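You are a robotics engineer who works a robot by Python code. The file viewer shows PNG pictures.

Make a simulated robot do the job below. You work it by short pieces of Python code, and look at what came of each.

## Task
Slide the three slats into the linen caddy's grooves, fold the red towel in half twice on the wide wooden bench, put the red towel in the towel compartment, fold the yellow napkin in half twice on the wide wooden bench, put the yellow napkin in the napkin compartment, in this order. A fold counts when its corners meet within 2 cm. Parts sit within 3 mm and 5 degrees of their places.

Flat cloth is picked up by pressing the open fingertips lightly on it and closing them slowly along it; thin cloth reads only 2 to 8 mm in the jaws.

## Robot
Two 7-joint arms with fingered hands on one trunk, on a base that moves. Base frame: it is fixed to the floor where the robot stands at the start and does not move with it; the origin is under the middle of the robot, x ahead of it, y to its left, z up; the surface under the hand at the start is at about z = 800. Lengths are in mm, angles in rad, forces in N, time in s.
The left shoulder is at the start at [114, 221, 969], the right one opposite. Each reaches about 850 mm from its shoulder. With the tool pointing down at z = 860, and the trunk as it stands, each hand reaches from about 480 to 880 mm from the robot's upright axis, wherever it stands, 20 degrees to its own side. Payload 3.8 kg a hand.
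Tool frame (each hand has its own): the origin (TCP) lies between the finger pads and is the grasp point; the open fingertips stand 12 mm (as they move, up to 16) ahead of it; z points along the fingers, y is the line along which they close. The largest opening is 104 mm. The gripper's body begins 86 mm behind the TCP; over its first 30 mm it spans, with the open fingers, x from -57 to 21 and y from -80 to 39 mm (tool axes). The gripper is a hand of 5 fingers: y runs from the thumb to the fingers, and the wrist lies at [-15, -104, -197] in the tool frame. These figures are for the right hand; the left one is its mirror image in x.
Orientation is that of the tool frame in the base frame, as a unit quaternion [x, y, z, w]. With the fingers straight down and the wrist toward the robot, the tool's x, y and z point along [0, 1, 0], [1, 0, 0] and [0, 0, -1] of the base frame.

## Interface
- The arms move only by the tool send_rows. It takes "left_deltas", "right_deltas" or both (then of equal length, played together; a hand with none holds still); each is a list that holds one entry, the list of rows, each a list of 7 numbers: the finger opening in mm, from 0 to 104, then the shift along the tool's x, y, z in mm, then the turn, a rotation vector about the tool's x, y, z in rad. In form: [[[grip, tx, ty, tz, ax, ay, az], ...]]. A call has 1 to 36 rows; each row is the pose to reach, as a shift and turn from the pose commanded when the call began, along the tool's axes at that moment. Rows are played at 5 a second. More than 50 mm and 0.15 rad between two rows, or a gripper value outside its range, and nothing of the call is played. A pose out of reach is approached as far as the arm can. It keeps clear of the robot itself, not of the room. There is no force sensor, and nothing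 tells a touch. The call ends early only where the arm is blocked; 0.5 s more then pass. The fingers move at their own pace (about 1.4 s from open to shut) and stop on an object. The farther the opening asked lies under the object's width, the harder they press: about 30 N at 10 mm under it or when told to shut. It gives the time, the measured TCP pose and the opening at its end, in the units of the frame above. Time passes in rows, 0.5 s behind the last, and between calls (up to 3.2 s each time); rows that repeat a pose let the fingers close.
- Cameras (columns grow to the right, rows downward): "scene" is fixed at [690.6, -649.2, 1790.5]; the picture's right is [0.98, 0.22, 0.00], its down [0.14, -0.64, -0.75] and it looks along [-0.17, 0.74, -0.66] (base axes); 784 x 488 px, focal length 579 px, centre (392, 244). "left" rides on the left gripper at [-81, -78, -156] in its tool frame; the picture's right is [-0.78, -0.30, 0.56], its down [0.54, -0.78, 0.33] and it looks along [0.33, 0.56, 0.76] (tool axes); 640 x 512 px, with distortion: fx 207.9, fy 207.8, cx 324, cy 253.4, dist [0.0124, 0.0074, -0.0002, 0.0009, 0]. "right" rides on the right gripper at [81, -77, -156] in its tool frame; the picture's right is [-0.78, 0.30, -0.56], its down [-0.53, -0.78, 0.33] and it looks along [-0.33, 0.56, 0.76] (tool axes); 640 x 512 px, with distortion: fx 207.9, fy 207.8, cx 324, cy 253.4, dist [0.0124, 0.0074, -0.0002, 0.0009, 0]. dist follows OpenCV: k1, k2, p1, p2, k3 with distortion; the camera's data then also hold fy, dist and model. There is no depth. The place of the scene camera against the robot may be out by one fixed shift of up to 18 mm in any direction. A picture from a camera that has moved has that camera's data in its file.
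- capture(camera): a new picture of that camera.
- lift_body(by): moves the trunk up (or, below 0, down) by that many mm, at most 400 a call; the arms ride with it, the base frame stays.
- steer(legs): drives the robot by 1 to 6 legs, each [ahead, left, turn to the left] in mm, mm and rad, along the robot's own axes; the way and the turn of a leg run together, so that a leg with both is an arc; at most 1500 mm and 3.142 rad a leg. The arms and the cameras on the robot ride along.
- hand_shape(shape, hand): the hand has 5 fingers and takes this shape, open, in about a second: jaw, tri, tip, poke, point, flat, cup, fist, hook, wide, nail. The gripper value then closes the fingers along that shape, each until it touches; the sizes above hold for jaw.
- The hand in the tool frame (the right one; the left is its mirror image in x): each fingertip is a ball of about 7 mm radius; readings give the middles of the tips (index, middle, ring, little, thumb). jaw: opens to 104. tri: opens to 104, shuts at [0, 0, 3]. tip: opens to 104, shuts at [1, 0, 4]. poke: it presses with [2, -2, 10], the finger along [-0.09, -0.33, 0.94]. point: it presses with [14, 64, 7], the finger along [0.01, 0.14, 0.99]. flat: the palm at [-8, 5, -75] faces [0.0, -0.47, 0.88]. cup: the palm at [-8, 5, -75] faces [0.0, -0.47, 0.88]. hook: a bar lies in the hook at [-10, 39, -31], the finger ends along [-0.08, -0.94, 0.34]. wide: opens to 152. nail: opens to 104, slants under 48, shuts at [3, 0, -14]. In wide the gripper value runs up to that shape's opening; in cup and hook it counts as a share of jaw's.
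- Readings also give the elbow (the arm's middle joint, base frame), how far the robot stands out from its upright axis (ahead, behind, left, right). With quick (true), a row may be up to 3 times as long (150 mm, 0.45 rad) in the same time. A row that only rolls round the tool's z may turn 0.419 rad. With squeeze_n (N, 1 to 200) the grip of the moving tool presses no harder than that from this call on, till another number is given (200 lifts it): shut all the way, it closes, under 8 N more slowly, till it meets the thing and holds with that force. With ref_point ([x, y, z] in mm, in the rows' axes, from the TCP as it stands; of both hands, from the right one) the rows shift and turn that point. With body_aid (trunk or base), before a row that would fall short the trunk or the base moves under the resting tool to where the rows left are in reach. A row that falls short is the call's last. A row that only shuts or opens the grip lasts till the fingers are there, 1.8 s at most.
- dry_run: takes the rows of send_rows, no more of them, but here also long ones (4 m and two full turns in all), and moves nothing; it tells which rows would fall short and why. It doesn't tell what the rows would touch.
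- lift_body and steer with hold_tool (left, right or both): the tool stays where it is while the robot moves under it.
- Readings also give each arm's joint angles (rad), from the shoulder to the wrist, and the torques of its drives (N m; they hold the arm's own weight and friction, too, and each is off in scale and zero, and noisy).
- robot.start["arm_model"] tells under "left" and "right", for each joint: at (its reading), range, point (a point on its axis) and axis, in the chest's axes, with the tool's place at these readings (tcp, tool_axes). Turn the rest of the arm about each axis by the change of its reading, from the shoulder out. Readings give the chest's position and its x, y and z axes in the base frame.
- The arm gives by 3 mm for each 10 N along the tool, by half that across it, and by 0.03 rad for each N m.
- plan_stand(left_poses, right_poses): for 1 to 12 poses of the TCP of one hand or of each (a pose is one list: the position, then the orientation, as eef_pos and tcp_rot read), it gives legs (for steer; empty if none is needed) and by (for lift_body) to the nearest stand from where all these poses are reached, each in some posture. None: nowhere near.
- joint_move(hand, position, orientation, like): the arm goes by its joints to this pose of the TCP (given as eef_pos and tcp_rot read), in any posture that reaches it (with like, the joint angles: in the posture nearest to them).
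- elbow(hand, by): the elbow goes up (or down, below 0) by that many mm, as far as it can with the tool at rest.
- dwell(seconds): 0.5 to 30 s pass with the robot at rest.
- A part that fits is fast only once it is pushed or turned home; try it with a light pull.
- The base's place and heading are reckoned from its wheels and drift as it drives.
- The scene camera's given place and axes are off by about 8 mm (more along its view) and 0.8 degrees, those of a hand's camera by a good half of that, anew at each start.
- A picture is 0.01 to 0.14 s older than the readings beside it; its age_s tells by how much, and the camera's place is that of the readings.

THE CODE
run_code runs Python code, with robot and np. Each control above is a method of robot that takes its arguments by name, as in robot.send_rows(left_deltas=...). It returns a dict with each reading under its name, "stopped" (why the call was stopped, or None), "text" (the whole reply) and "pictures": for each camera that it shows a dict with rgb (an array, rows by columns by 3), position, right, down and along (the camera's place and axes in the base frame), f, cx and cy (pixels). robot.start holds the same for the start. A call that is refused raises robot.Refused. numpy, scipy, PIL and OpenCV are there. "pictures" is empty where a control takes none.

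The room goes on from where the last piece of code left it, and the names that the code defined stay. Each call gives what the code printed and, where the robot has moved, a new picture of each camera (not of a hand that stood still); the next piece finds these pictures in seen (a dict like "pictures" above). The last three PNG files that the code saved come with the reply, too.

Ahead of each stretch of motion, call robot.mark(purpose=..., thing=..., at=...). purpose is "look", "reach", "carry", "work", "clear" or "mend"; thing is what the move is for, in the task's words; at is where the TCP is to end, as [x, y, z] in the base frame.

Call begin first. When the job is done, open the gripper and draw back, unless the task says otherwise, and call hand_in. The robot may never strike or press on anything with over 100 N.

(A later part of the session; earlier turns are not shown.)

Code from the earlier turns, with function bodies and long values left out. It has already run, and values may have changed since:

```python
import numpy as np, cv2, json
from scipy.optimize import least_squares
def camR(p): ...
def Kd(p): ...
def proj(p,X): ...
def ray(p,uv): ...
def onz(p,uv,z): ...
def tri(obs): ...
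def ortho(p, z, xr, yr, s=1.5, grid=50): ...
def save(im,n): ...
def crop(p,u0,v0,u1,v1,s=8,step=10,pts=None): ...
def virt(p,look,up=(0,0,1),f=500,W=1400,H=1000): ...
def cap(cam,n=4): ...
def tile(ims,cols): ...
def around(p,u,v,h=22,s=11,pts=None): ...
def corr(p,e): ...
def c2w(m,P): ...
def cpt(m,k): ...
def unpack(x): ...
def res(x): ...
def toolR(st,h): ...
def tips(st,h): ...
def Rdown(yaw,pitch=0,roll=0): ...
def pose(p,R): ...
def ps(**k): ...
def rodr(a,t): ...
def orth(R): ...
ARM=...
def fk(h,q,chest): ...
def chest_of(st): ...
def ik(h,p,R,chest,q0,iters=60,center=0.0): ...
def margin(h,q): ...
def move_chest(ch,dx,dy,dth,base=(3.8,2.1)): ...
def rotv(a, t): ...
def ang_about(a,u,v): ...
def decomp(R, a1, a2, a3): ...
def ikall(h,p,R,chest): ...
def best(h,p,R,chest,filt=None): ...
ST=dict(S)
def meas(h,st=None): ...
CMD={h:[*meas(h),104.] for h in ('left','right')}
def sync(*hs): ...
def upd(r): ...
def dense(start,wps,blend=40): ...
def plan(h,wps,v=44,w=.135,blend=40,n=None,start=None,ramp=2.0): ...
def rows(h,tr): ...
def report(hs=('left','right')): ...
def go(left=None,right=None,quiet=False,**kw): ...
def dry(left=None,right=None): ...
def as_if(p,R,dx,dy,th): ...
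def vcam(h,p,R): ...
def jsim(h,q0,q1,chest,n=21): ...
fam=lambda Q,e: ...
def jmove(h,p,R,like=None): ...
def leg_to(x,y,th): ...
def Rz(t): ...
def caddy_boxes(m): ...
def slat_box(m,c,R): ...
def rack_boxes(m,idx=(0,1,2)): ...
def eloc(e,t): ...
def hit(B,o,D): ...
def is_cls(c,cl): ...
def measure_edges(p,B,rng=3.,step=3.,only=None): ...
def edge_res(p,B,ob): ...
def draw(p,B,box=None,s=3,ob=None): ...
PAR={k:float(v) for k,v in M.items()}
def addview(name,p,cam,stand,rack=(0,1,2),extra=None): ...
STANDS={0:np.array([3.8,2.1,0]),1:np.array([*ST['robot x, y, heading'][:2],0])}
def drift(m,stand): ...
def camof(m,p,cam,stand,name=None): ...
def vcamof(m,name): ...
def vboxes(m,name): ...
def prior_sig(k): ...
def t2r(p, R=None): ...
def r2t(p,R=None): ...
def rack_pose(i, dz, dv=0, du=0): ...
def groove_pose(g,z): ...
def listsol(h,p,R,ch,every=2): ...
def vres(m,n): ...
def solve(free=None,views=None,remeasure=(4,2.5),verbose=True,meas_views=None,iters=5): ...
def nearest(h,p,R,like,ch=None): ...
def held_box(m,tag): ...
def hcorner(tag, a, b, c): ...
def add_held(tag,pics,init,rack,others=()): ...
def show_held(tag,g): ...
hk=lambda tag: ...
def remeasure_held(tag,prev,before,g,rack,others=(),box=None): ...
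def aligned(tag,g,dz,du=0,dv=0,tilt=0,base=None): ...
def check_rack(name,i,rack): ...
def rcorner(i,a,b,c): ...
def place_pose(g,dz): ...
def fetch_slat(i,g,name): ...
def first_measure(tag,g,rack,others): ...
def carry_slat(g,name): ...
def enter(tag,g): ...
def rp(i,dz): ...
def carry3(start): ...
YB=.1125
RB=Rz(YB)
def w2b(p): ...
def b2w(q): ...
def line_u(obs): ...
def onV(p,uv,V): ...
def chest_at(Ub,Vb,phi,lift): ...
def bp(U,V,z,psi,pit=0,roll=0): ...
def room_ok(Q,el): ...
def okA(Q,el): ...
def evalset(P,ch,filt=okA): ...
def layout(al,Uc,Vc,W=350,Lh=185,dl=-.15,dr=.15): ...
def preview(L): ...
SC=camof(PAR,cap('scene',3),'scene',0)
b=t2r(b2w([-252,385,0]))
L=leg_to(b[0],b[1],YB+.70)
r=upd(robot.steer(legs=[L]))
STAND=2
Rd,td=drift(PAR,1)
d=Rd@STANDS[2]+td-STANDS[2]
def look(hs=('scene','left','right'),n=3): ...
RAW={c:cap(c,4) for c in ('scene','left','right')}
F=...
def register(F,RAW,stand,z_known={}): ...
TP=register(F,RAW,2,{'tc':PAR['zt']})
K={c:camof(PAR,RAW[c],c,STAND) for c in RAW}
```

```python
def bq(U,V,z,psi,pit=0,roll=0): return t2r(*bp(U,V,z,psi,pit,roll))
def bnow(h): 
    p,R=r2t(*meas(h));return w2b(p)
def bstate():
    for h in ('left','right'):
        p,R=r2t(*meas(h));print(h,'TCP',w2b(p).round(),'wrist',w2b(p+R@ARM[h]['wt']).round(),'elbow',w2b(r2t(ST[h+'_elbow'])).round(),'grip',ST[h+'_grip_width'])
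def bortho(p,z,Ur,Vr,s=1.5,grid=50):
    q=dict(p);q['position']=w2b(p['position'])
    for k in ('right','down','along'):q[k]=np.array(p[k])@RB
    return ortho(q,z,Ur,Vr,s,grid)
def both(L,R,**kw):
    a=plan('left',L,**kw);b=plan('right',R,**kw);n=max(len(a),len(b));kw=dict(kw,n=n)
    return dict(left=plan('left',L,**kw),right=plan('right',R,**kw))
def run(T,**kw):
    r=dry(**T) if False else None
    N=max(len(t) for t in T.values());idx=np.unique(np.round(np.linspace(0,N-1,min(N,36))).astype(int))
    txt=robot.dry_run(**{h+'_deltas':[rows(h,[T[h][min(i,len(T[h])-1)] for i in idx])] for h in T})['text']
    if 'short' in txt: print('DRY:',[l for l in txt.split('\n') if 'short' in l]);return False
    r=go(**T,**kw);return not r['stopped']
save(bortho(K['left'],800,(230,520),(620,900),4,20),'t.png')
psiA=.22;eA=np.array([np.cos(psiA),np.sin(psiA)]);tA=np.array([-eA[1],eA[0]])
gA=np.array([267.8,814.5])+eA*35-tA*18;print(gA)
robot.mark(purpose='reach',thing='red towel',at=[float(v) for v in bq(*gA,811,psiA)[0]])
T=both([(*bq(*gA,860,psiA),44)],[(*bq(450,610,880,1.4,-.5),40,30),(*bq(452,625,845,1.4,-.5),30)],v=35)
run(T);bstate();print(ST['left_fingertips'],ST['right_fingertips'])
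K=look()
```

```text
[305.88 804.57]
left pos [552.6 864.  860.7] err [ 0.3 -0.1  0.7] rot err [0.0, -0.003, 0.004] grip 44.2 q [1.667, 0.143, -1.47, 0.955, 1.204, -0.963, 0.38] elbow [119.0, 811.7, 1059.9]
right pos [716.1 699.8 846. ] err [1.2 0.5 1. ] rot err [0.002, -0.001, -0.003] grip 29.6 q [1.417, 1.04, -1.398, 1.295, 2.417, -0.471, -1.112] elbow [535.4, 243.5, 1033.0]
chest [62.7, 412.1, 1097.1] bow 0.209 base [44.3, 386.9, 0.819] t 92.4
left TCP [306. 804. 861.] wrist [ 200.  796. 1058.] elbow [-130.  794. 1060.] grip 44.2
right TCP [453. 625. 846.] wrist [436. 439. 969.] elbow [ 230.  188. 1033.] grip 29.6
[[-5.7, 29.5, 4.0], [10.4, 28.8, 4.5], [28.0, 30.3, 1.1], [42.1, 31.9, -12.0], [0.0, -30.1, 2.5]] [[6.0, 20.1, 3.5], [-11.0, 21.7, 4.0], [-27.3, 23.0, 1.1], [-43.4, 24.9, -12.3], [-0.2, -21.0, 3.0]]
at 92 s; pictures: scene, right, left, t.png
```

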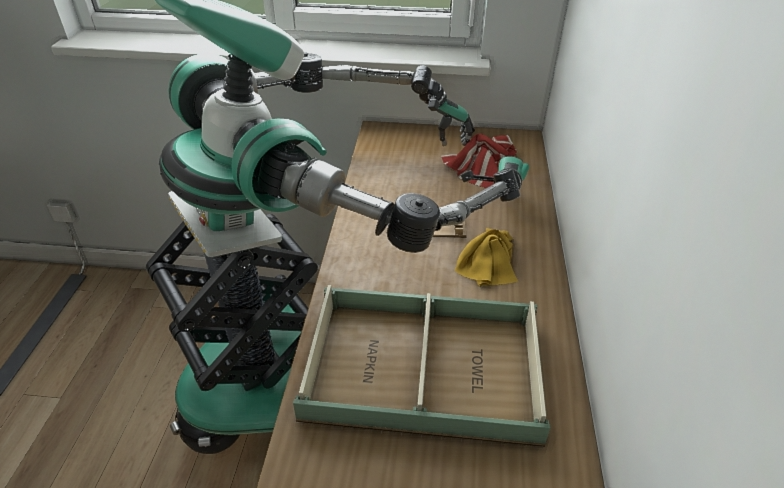

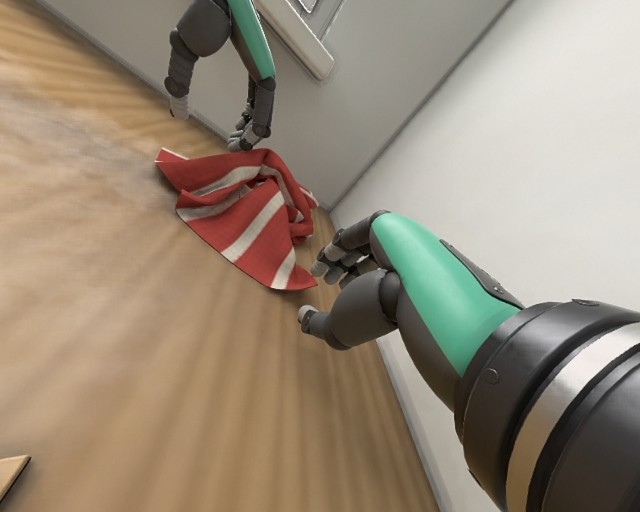

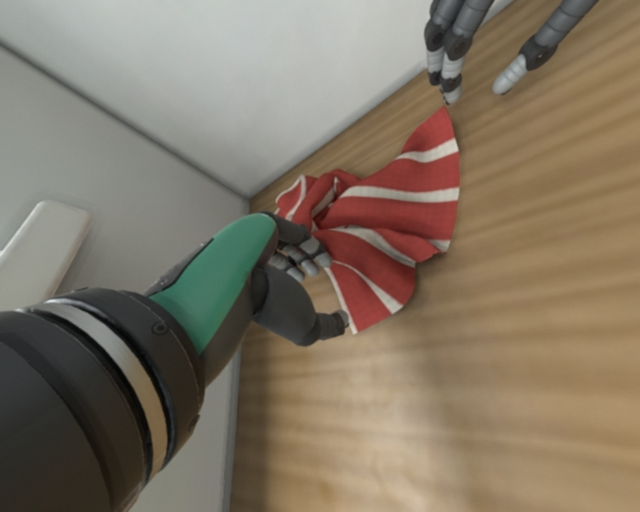

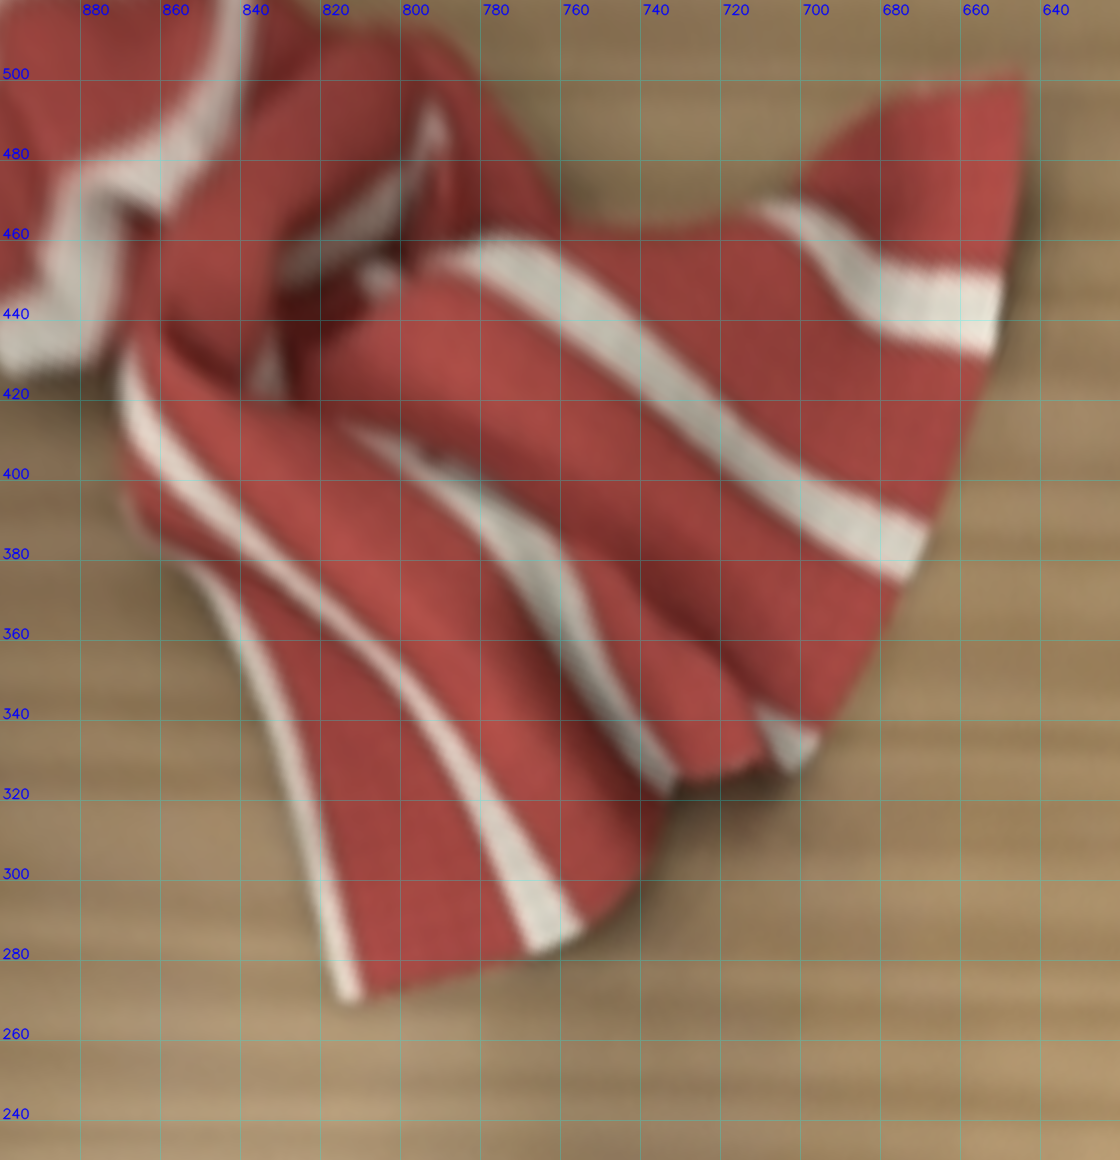

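```python
def tipsw(h,st=None):
    p,R=r2t(*meas(h));return p+np.array(ST[h+'_fingertips'])@R.T
allt=np.r_[tipsw('left'),tipsw('right')]
save(tile([crop(K['left'],390,50,530,190,6,10,pts=proj(K['left'],allt)),crop(K['right'],230,220,370,360,6,10,pts=proj(K['right'],allt)),crop(K['left'],280,220,420,360,6,10,pts=proj(K['left'],allt)),crop(K['right'],140,80,280,220,6,10,pts=proj(K['right'],allt))],2),'t.png')
```

```text
at 92 s; pictures: t.png
```

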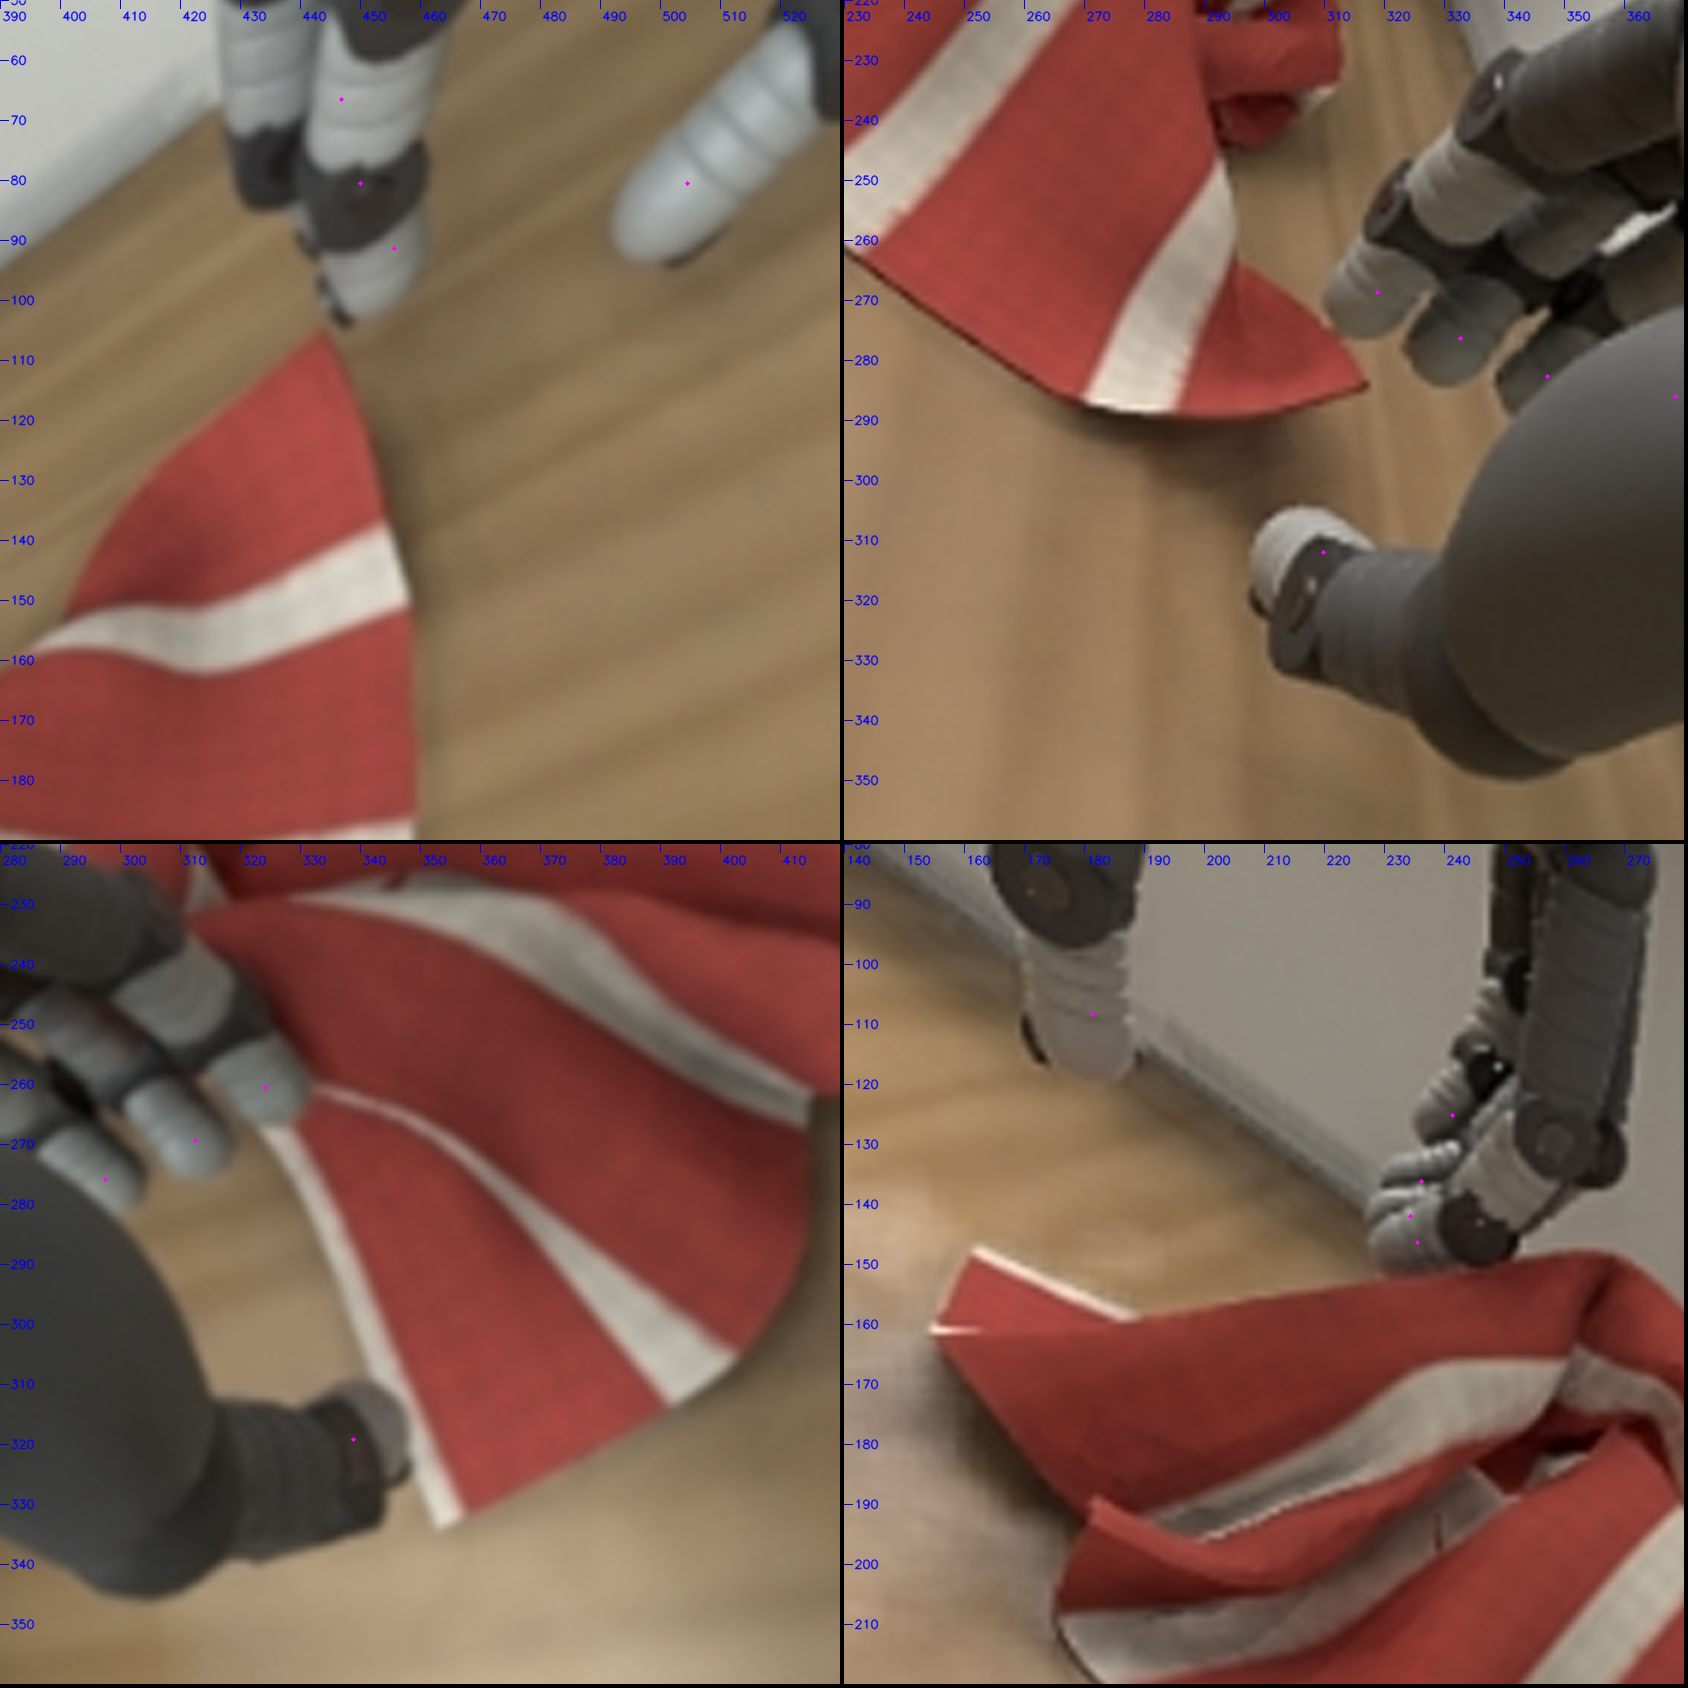

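```python
def tb(K,**uv):
    X,e=tri([(K[c],u) for c,u in uv.items()]);return w2b(X).round(1),e
for n,(a,b) in dict(B=((443.5,104.5),(317.5,283.7)),s6hi=((454.3,137),(285.3,289)),s6lo=((458.3,151),(270,287)),A=((353.3,334.5),(161.5,146.7)),s2lo=((391.5,313.7),(154.3,160.3))).items(): print(n,tb(K,left=a,right=b))
def curve_tri(K,c1,pts1,c2,poly2):
    poly2=np.array(poly2,float);d=np.concatenate([np.linspace(poly2[i],poly2[i+1],40) for i in range(len(poly2)-1)])
    for u in pts1:
        o=K[c1]['position'];v=ray(K[c1],u)[0];W=ray(K[c2],d);n=np.cross(v,K[c2]['position']-o);n/=np.linalg.norm(n);i=np.abs(W@n).argmin()
        print(u,d[i].round(1),tb(K,**{c1:u,c2:d[i]}))
curve_tri(K,'right',[(310,274),(303,268),(296,264)],'left',[(443.5,104.5),(430,115),(418,124),(408,137),(400,153)])
```

```text
B (array([467.4, 651.4, 832.4]), [[0.4, 0.9], [0.9, -0.3]])
s6hi (array([443.4, 651.8, 808.2]), [[0.4, 0.6], [0.7, -0.2]])
s6lo (array([429.5, 653.5, 801.2]), [[0.3, 0.5], [0.6, -0.1]])
A (array([268.6, 815.2, 799.1]), [[0.7, 1.0], [1.2, 0.3]])
s2lo (array([280.1, 767.9, 802.5]), [[1.0, 1.1], [1.6, 0.3]])
(310, 274) [407.  139.1] (array([477.7, 691.7, 810.6]), [[0.0, -0.0], [0.0, 0.0]])
(303, 268) [401.6 149.7] (array([469.9, 701.5, 807.3]), [[0.0, -0.0], [0.0, 0.0]])
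(296, 264) [400. 153.] (array([461.5, 704.3, 808.3]), [[2.0, -0.5], [1.1, 1.9]])
at 92 s; pictures: none, as the robot has not moved
```

```python
T=both([(*bq(*(gA+[0.5,0.5]),809.5,psiA),44)],[(*bq(455,643,822.5,1.4,-.5),30,12),(*bq(459,672,821.5,1.4,-.5),30)],v=10)
run(T);bstate();print(ST['left_fingertips'],ST['right_fingertips'])
def quad(K,s=5,h=70):
    allt=np.r_[tipsw('left'),tipsw('right')];ims=[]
    for hh in ('right','left'):
        for c in ('left','right'):
            u=proj(K[c],r2t(meas(hh)[0]));u=np.nan_to_num(u,nan=300).clip(-50,700).astype(int)
            ims.append(crop(K[c],u[0]-h,u[1]-h,u[0]+h,u[1]+h,s,20))
    save(tile(ims,2),'t.png')
K=look();quad(K)
```

```text
left pos [553.4 864.8 811.5] err [0.6 0.1 2. ] rot err [0.004, -0.005, 0.003] grip 44.5 q [1.588, 0.119, -1.484, 0.904, 1.157, -0.885, 0.374] elbow [125.2, 805.0, 1037.5]
right pos [717.1 746.5 823.1] err [-0.3 -0.3  1.6] rot err [0.002, -0.001, -0.003] grip 32.5 q [1.393, 0.853, -1.368, 1.098, 2.402, -0.476, -1.148] elbow [533.5, 298.0, 1013.8]
chest [61.4, 411.7, 1098.1] bow 0.208 base [44.3, 386.9, 0.819] t 94.6
left TCP [307. 805. 812.] wrist [ 201.  796. 1008.] elbow [-125.  787. 1038.] grip 44.5
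right TCP [459. 672. 823.] wrist [441. 486. 946.] elbow [ 233.  243. 1014.] grip 32.5
[[-5.7, 29.5, 4.0], [10.4, 28.8, 4.5], [28.0, 30.3, 1.1], [42.1, 31.9, -12.0], [0.0, -30.1, 2.5]] [[6.0, 21.3, 3.5], [-11.0, 21.7, 4.0], [-27.3, 23.0, 1.1], [-42.8, 23.4, -12.4], [-0.5, -22.8, 1.8]]
at 95 s; pictures: scene, right, left, t.png
```

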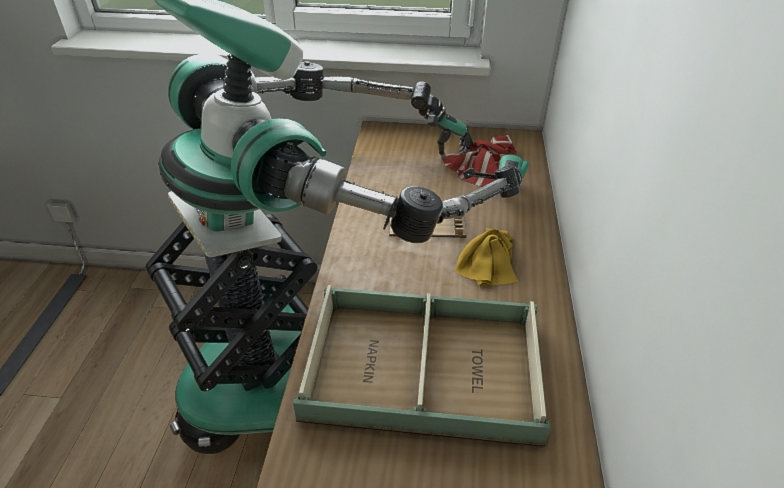

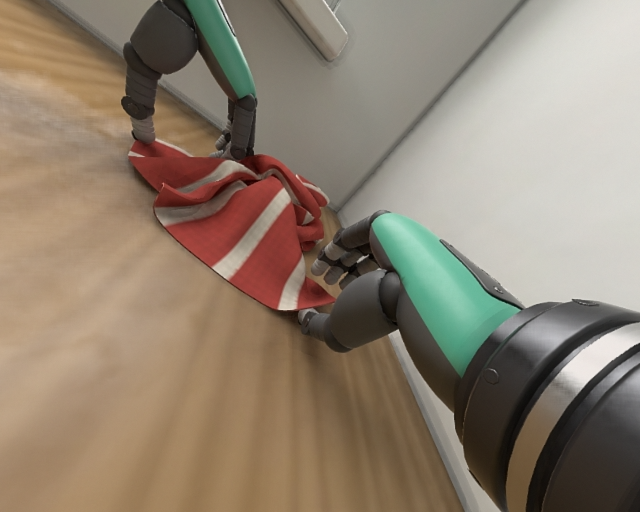

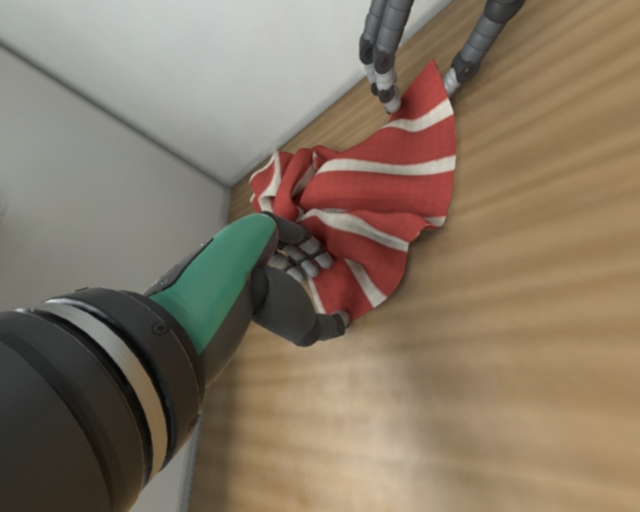

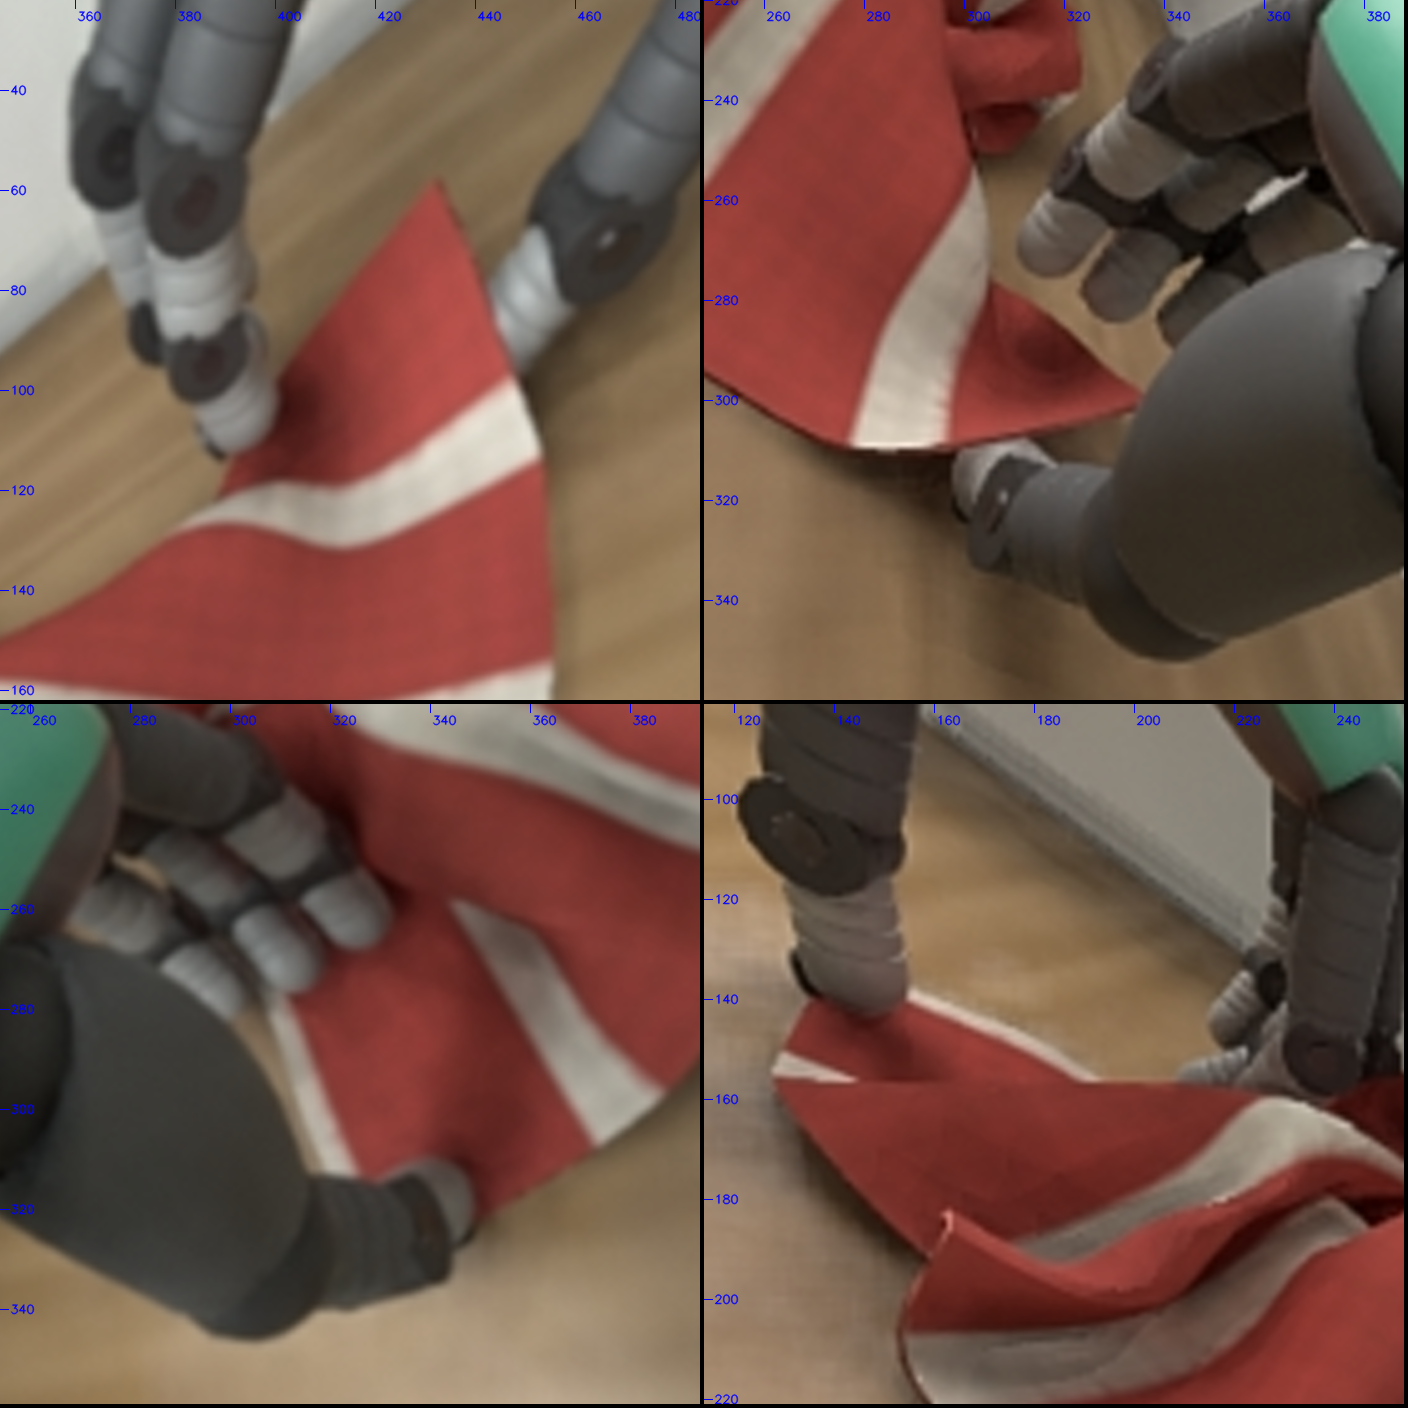

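```python
def closing(h,n,g1=0,dp=(0,0,0)):
    p,R,g=CMD[h];return [(p+np.array(dp)*(i+1)/n,R,g+(g1-g)*(i+1)/n) for i in range(n)]
go(left=closing('left',9),right=closing('right',9));print(ST['left_fingertips'],ST['right_fingertips'])
K=look();quad(K)
```

```text
left pos [553.2 864.9 811.9] err [0.4 0.2 2.4] rot err [0.003, -0.007, 0.001] grip 5.0 q [1.587, 0.122, -1.484, 0.911, 1.154, -0.883, 0.379] elbow [120.5, 807.9, 1036.2]
right pos [717.8 748.9 821.1] err [ 0.4  2.1 -0.4] rot err [0.002, -0.001, -0.003] grip 1.8 q [1.389, 0.852, -1.367, 1.098, 2.402, -0.475, -1.152] elbow [533.8, 296.1, 1012.6]
chest [61.6, 411.7, 1098.0] bow 0.208 base [44.3, 386.9, 0.819] t 98.7
[[-14.4, 6.1, 1.7], [12.7, 11.3, 2.9], [27.8, 7.7, -0.3], [43.1, 8.1, -12.1], [0.3, 2.9, -1.1]] [[7.9, 10.6, 4.2], [-9.6, 6.9, 2.2], [-27.1, 4.3, 0.1], [-42.3, 5.9, -11.8], [2.5, 6.6, -1.8]]
at 99 s; pictures: scene, right, left, t.png
```

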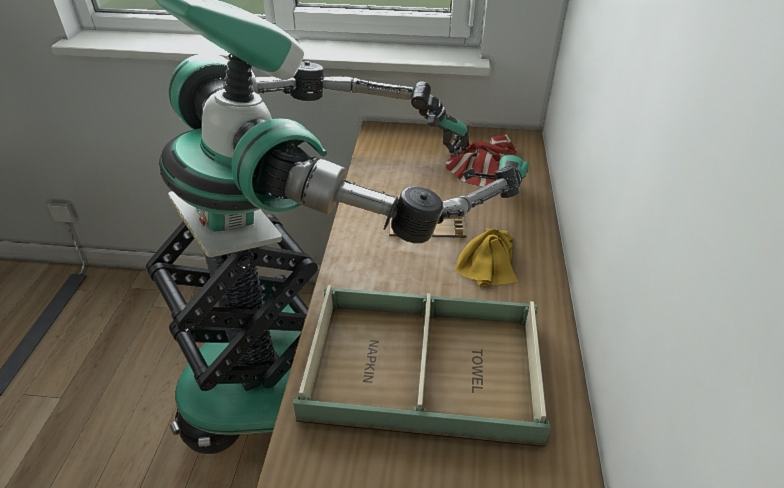

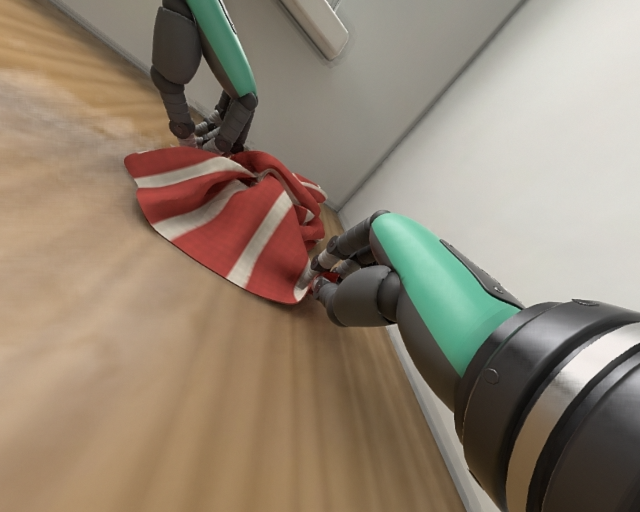

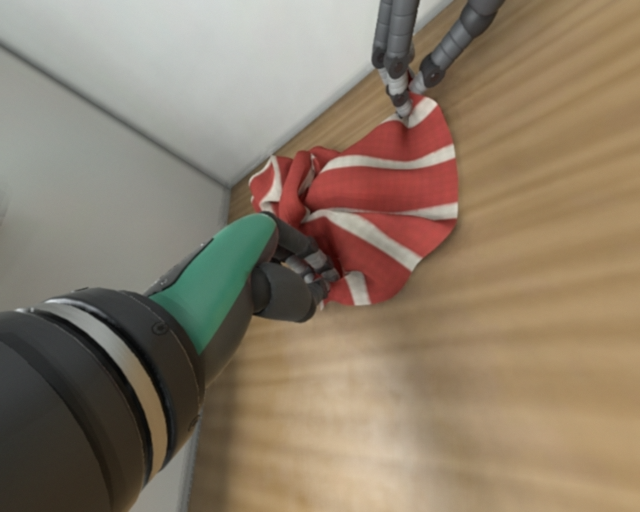

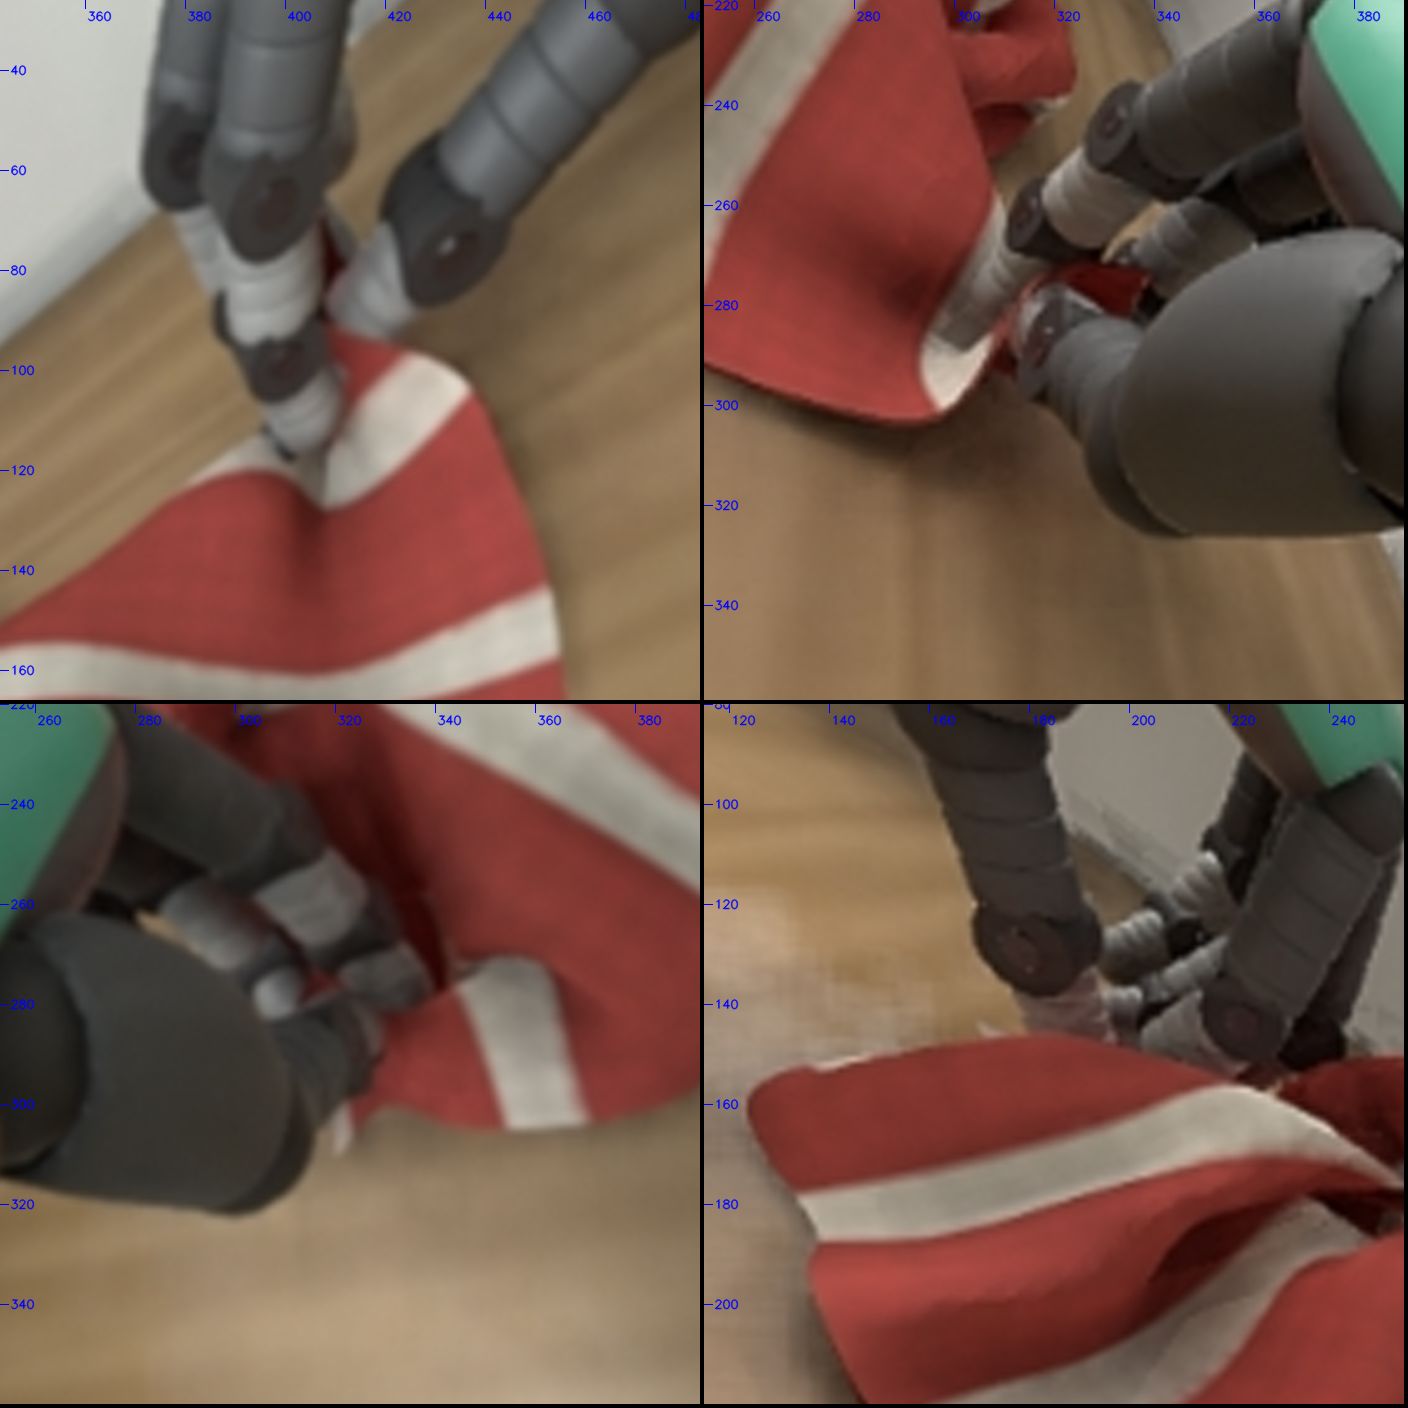

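```python
robot.mark(purpose='work',thing='red towel',at=[float(v) for v in bq(250,700,1150,.8)[0]])
T=both([(*bq(300,802,872,psiA+.05,-.05),0)],[(*bq(455,662,880,1.37,-.5),0)],v=14)
run(T);bstate();print(ST['left_fingertips'],ST['right_fingertips'])
K=look();quad(K)
```

```text
left pos [547.3 861.5 873.1] err [0.6 0.5 1.1] rot err [0.0, -0.005, -0.001] grip 3.0 q [1.658, 0.209, -1.447, 1.098, 1.093, -0.977, 0.527] elbow [106.0, 826.3, 1057.3]
right pos [714.8 736.9 879.4] err [ 0.4  0.5 -0.6] rot err [0.0, 0.001, -0.002] grip 1.3 q [1.538, 0.965, -1.463, 1.271, 2.26, -0.442, -0.89] elbow [541.3, 271.1, 1044.6]
chest [63.8, 413.5, 1097.9] bow 0.209 base [44.3, 386.9, 0.819] t 101.4
left TCP [301. 802. 873.] wrist [ 186.  787. 1064.] elbow [-142.  810. 1057.] grip 3.0
right TCP [455. 662. 879.] wrist [ 433.  477. 1002.] elbow [ 238.  215. 1045.] grip 1.3
[[-8.8, 6.6, 3.7], [11.7, 12.7, 4.2], [28.4, 3.8, 0.2], [43.2, 6.0, -12.2], [3.2, 5.2, -1.8]] [[9.2, 11.5, 4.4], [-12.1, 6.7, 3.2], [-27.1, 4.3, 0.1], [-42.3, 5.9, -11.8], [1.1, 5.2, -2.1]]
at 101 s; pictures: scene, right, left, t.png
```

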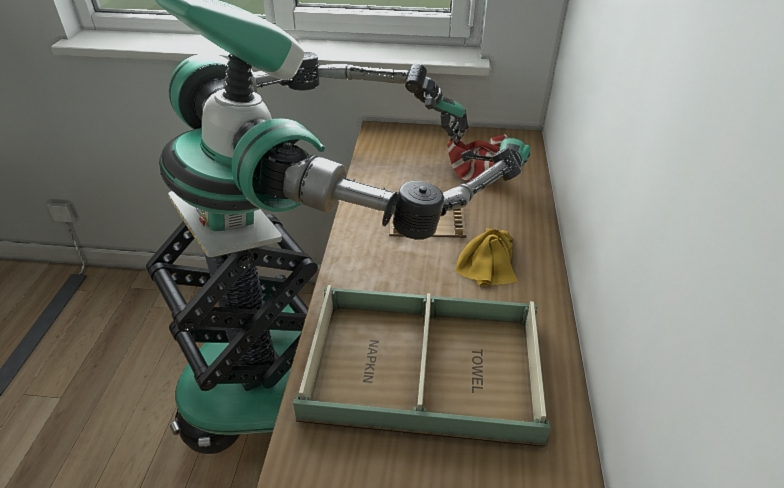

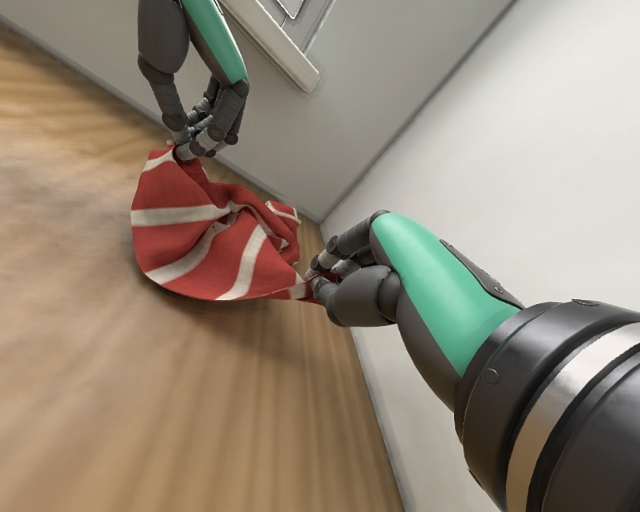

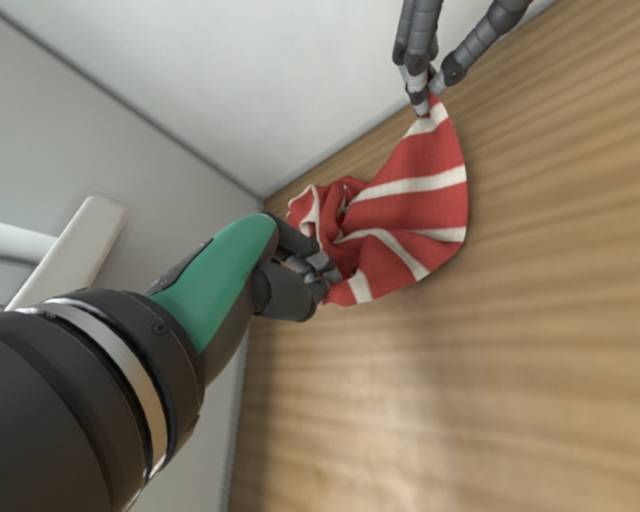

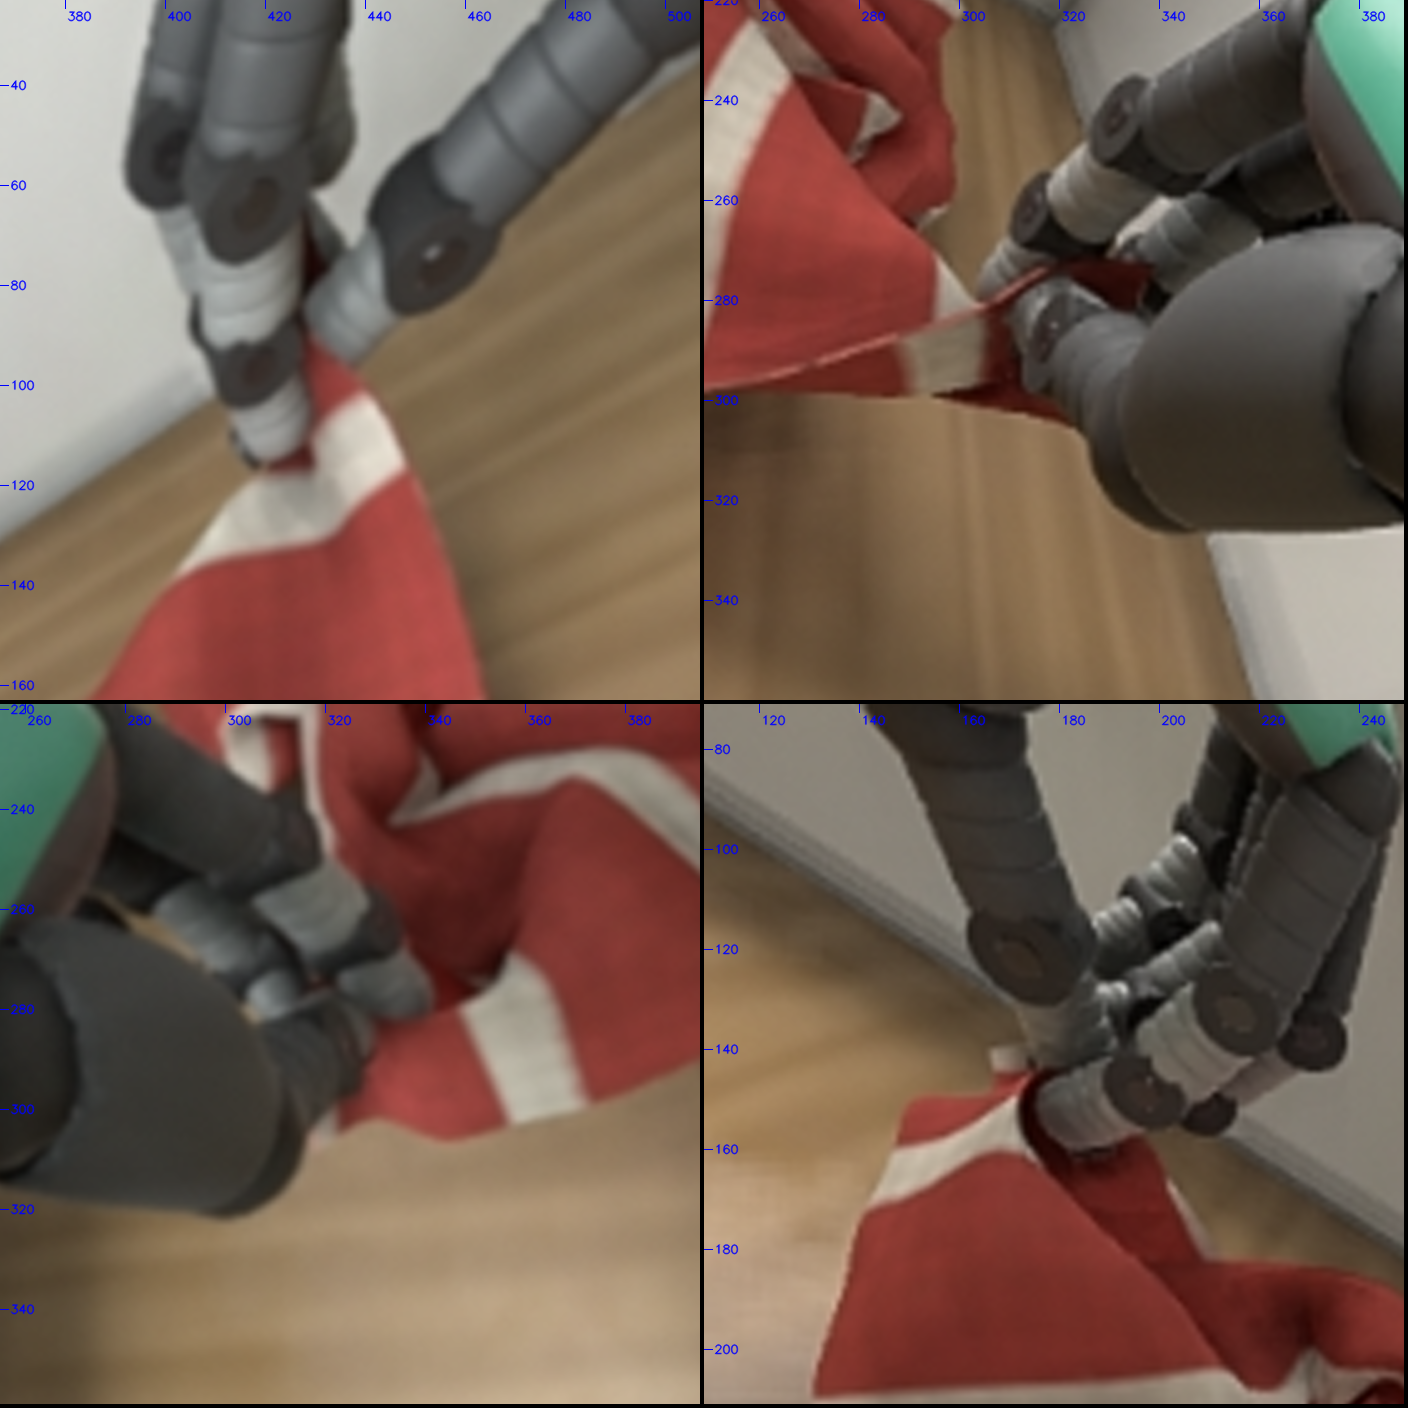

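```python
def frame(al,c):
    n=np.array([np.cos(al),np.sin(al)]);return np.array(c,float),n,np.array([-n[1],n[0]])
AL=.8;c0,n0,t0_=frame(AL,(255,668))
def pair(s,z,span,pl=-.4,pr=-.4,yl=-.12,yr=.1,g=0,off=0,b=40):
    m=c0+n0*s+t0_*off
    return (*bq(*(m+t0_*span/2),z,AL+yl,pl),g,b),(*bq(*(m-t0_*span/2),z,AL+yr,pr),g,b)
w1=((*bq(245,800,1020,.45,-.25),0,60),(*bq(420,625,1020,1.15,-.45),0,60));w2=pair(10,1170,285)
T=both([w1[0],w2[0]],[w1[1],w2[1]],v=28)
run(T);bstate();print(ST['left_fingertips'],ST['right_fingertips'])
K=look()
save(crop(K['scene'],330,30,560,260,5,20),'s.png')
```

```text
left pos [ 409.   819.1 1170.2] err [-0.7 -1.1  0.2] rot err [0.001, -0.002, -0.002] grip 2.9 q [2.105, 0.529, -1.262, 1.829, 0.972, -1.597, 1.166] elbow [9.8, 859.1, 1184.0]
right pos [ 633.5  643.4 1170.3] err [1.3 1.3 0.3] rot err [0.002, 0.002, 0.001] grip 1.4 q [2.51, 1.176, -1.768, 1.841, 1.445, -1.042, 0.583] elbow [511.7, 191.2, 1181.7]
chest [63.9, 413.5, 1097.7] bow 0.21 base [44.3, 386.9, 0.819] t 105.2
left TCP [ 159.  773. 1170.] wrist [  14.  677. 1311.] elbow [-235.  851. 1184.] grip 2.9
right TCP [ 366.  577. 1170.] wrist [ 270.  432. 1311.] elbow [ 201.  139. 1182.] grip 1.4
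[[-8.8, 6.6, 3.7], [12.2, 12.8, 3.8], [28.4, 3.8, 0.2], [43.2, 6.0, -12.2], [3.9, 6.3, -2.9]] [[9.2, 11.5, 4.4], [-11.9, 4.9, 3.5], [-27.1, 4.3, 0.1], [-42.3, 5.9, -11.8], [1.1, 5.2, -2.1]]
at 106 s; pictures: scene, right, left, s.png
```

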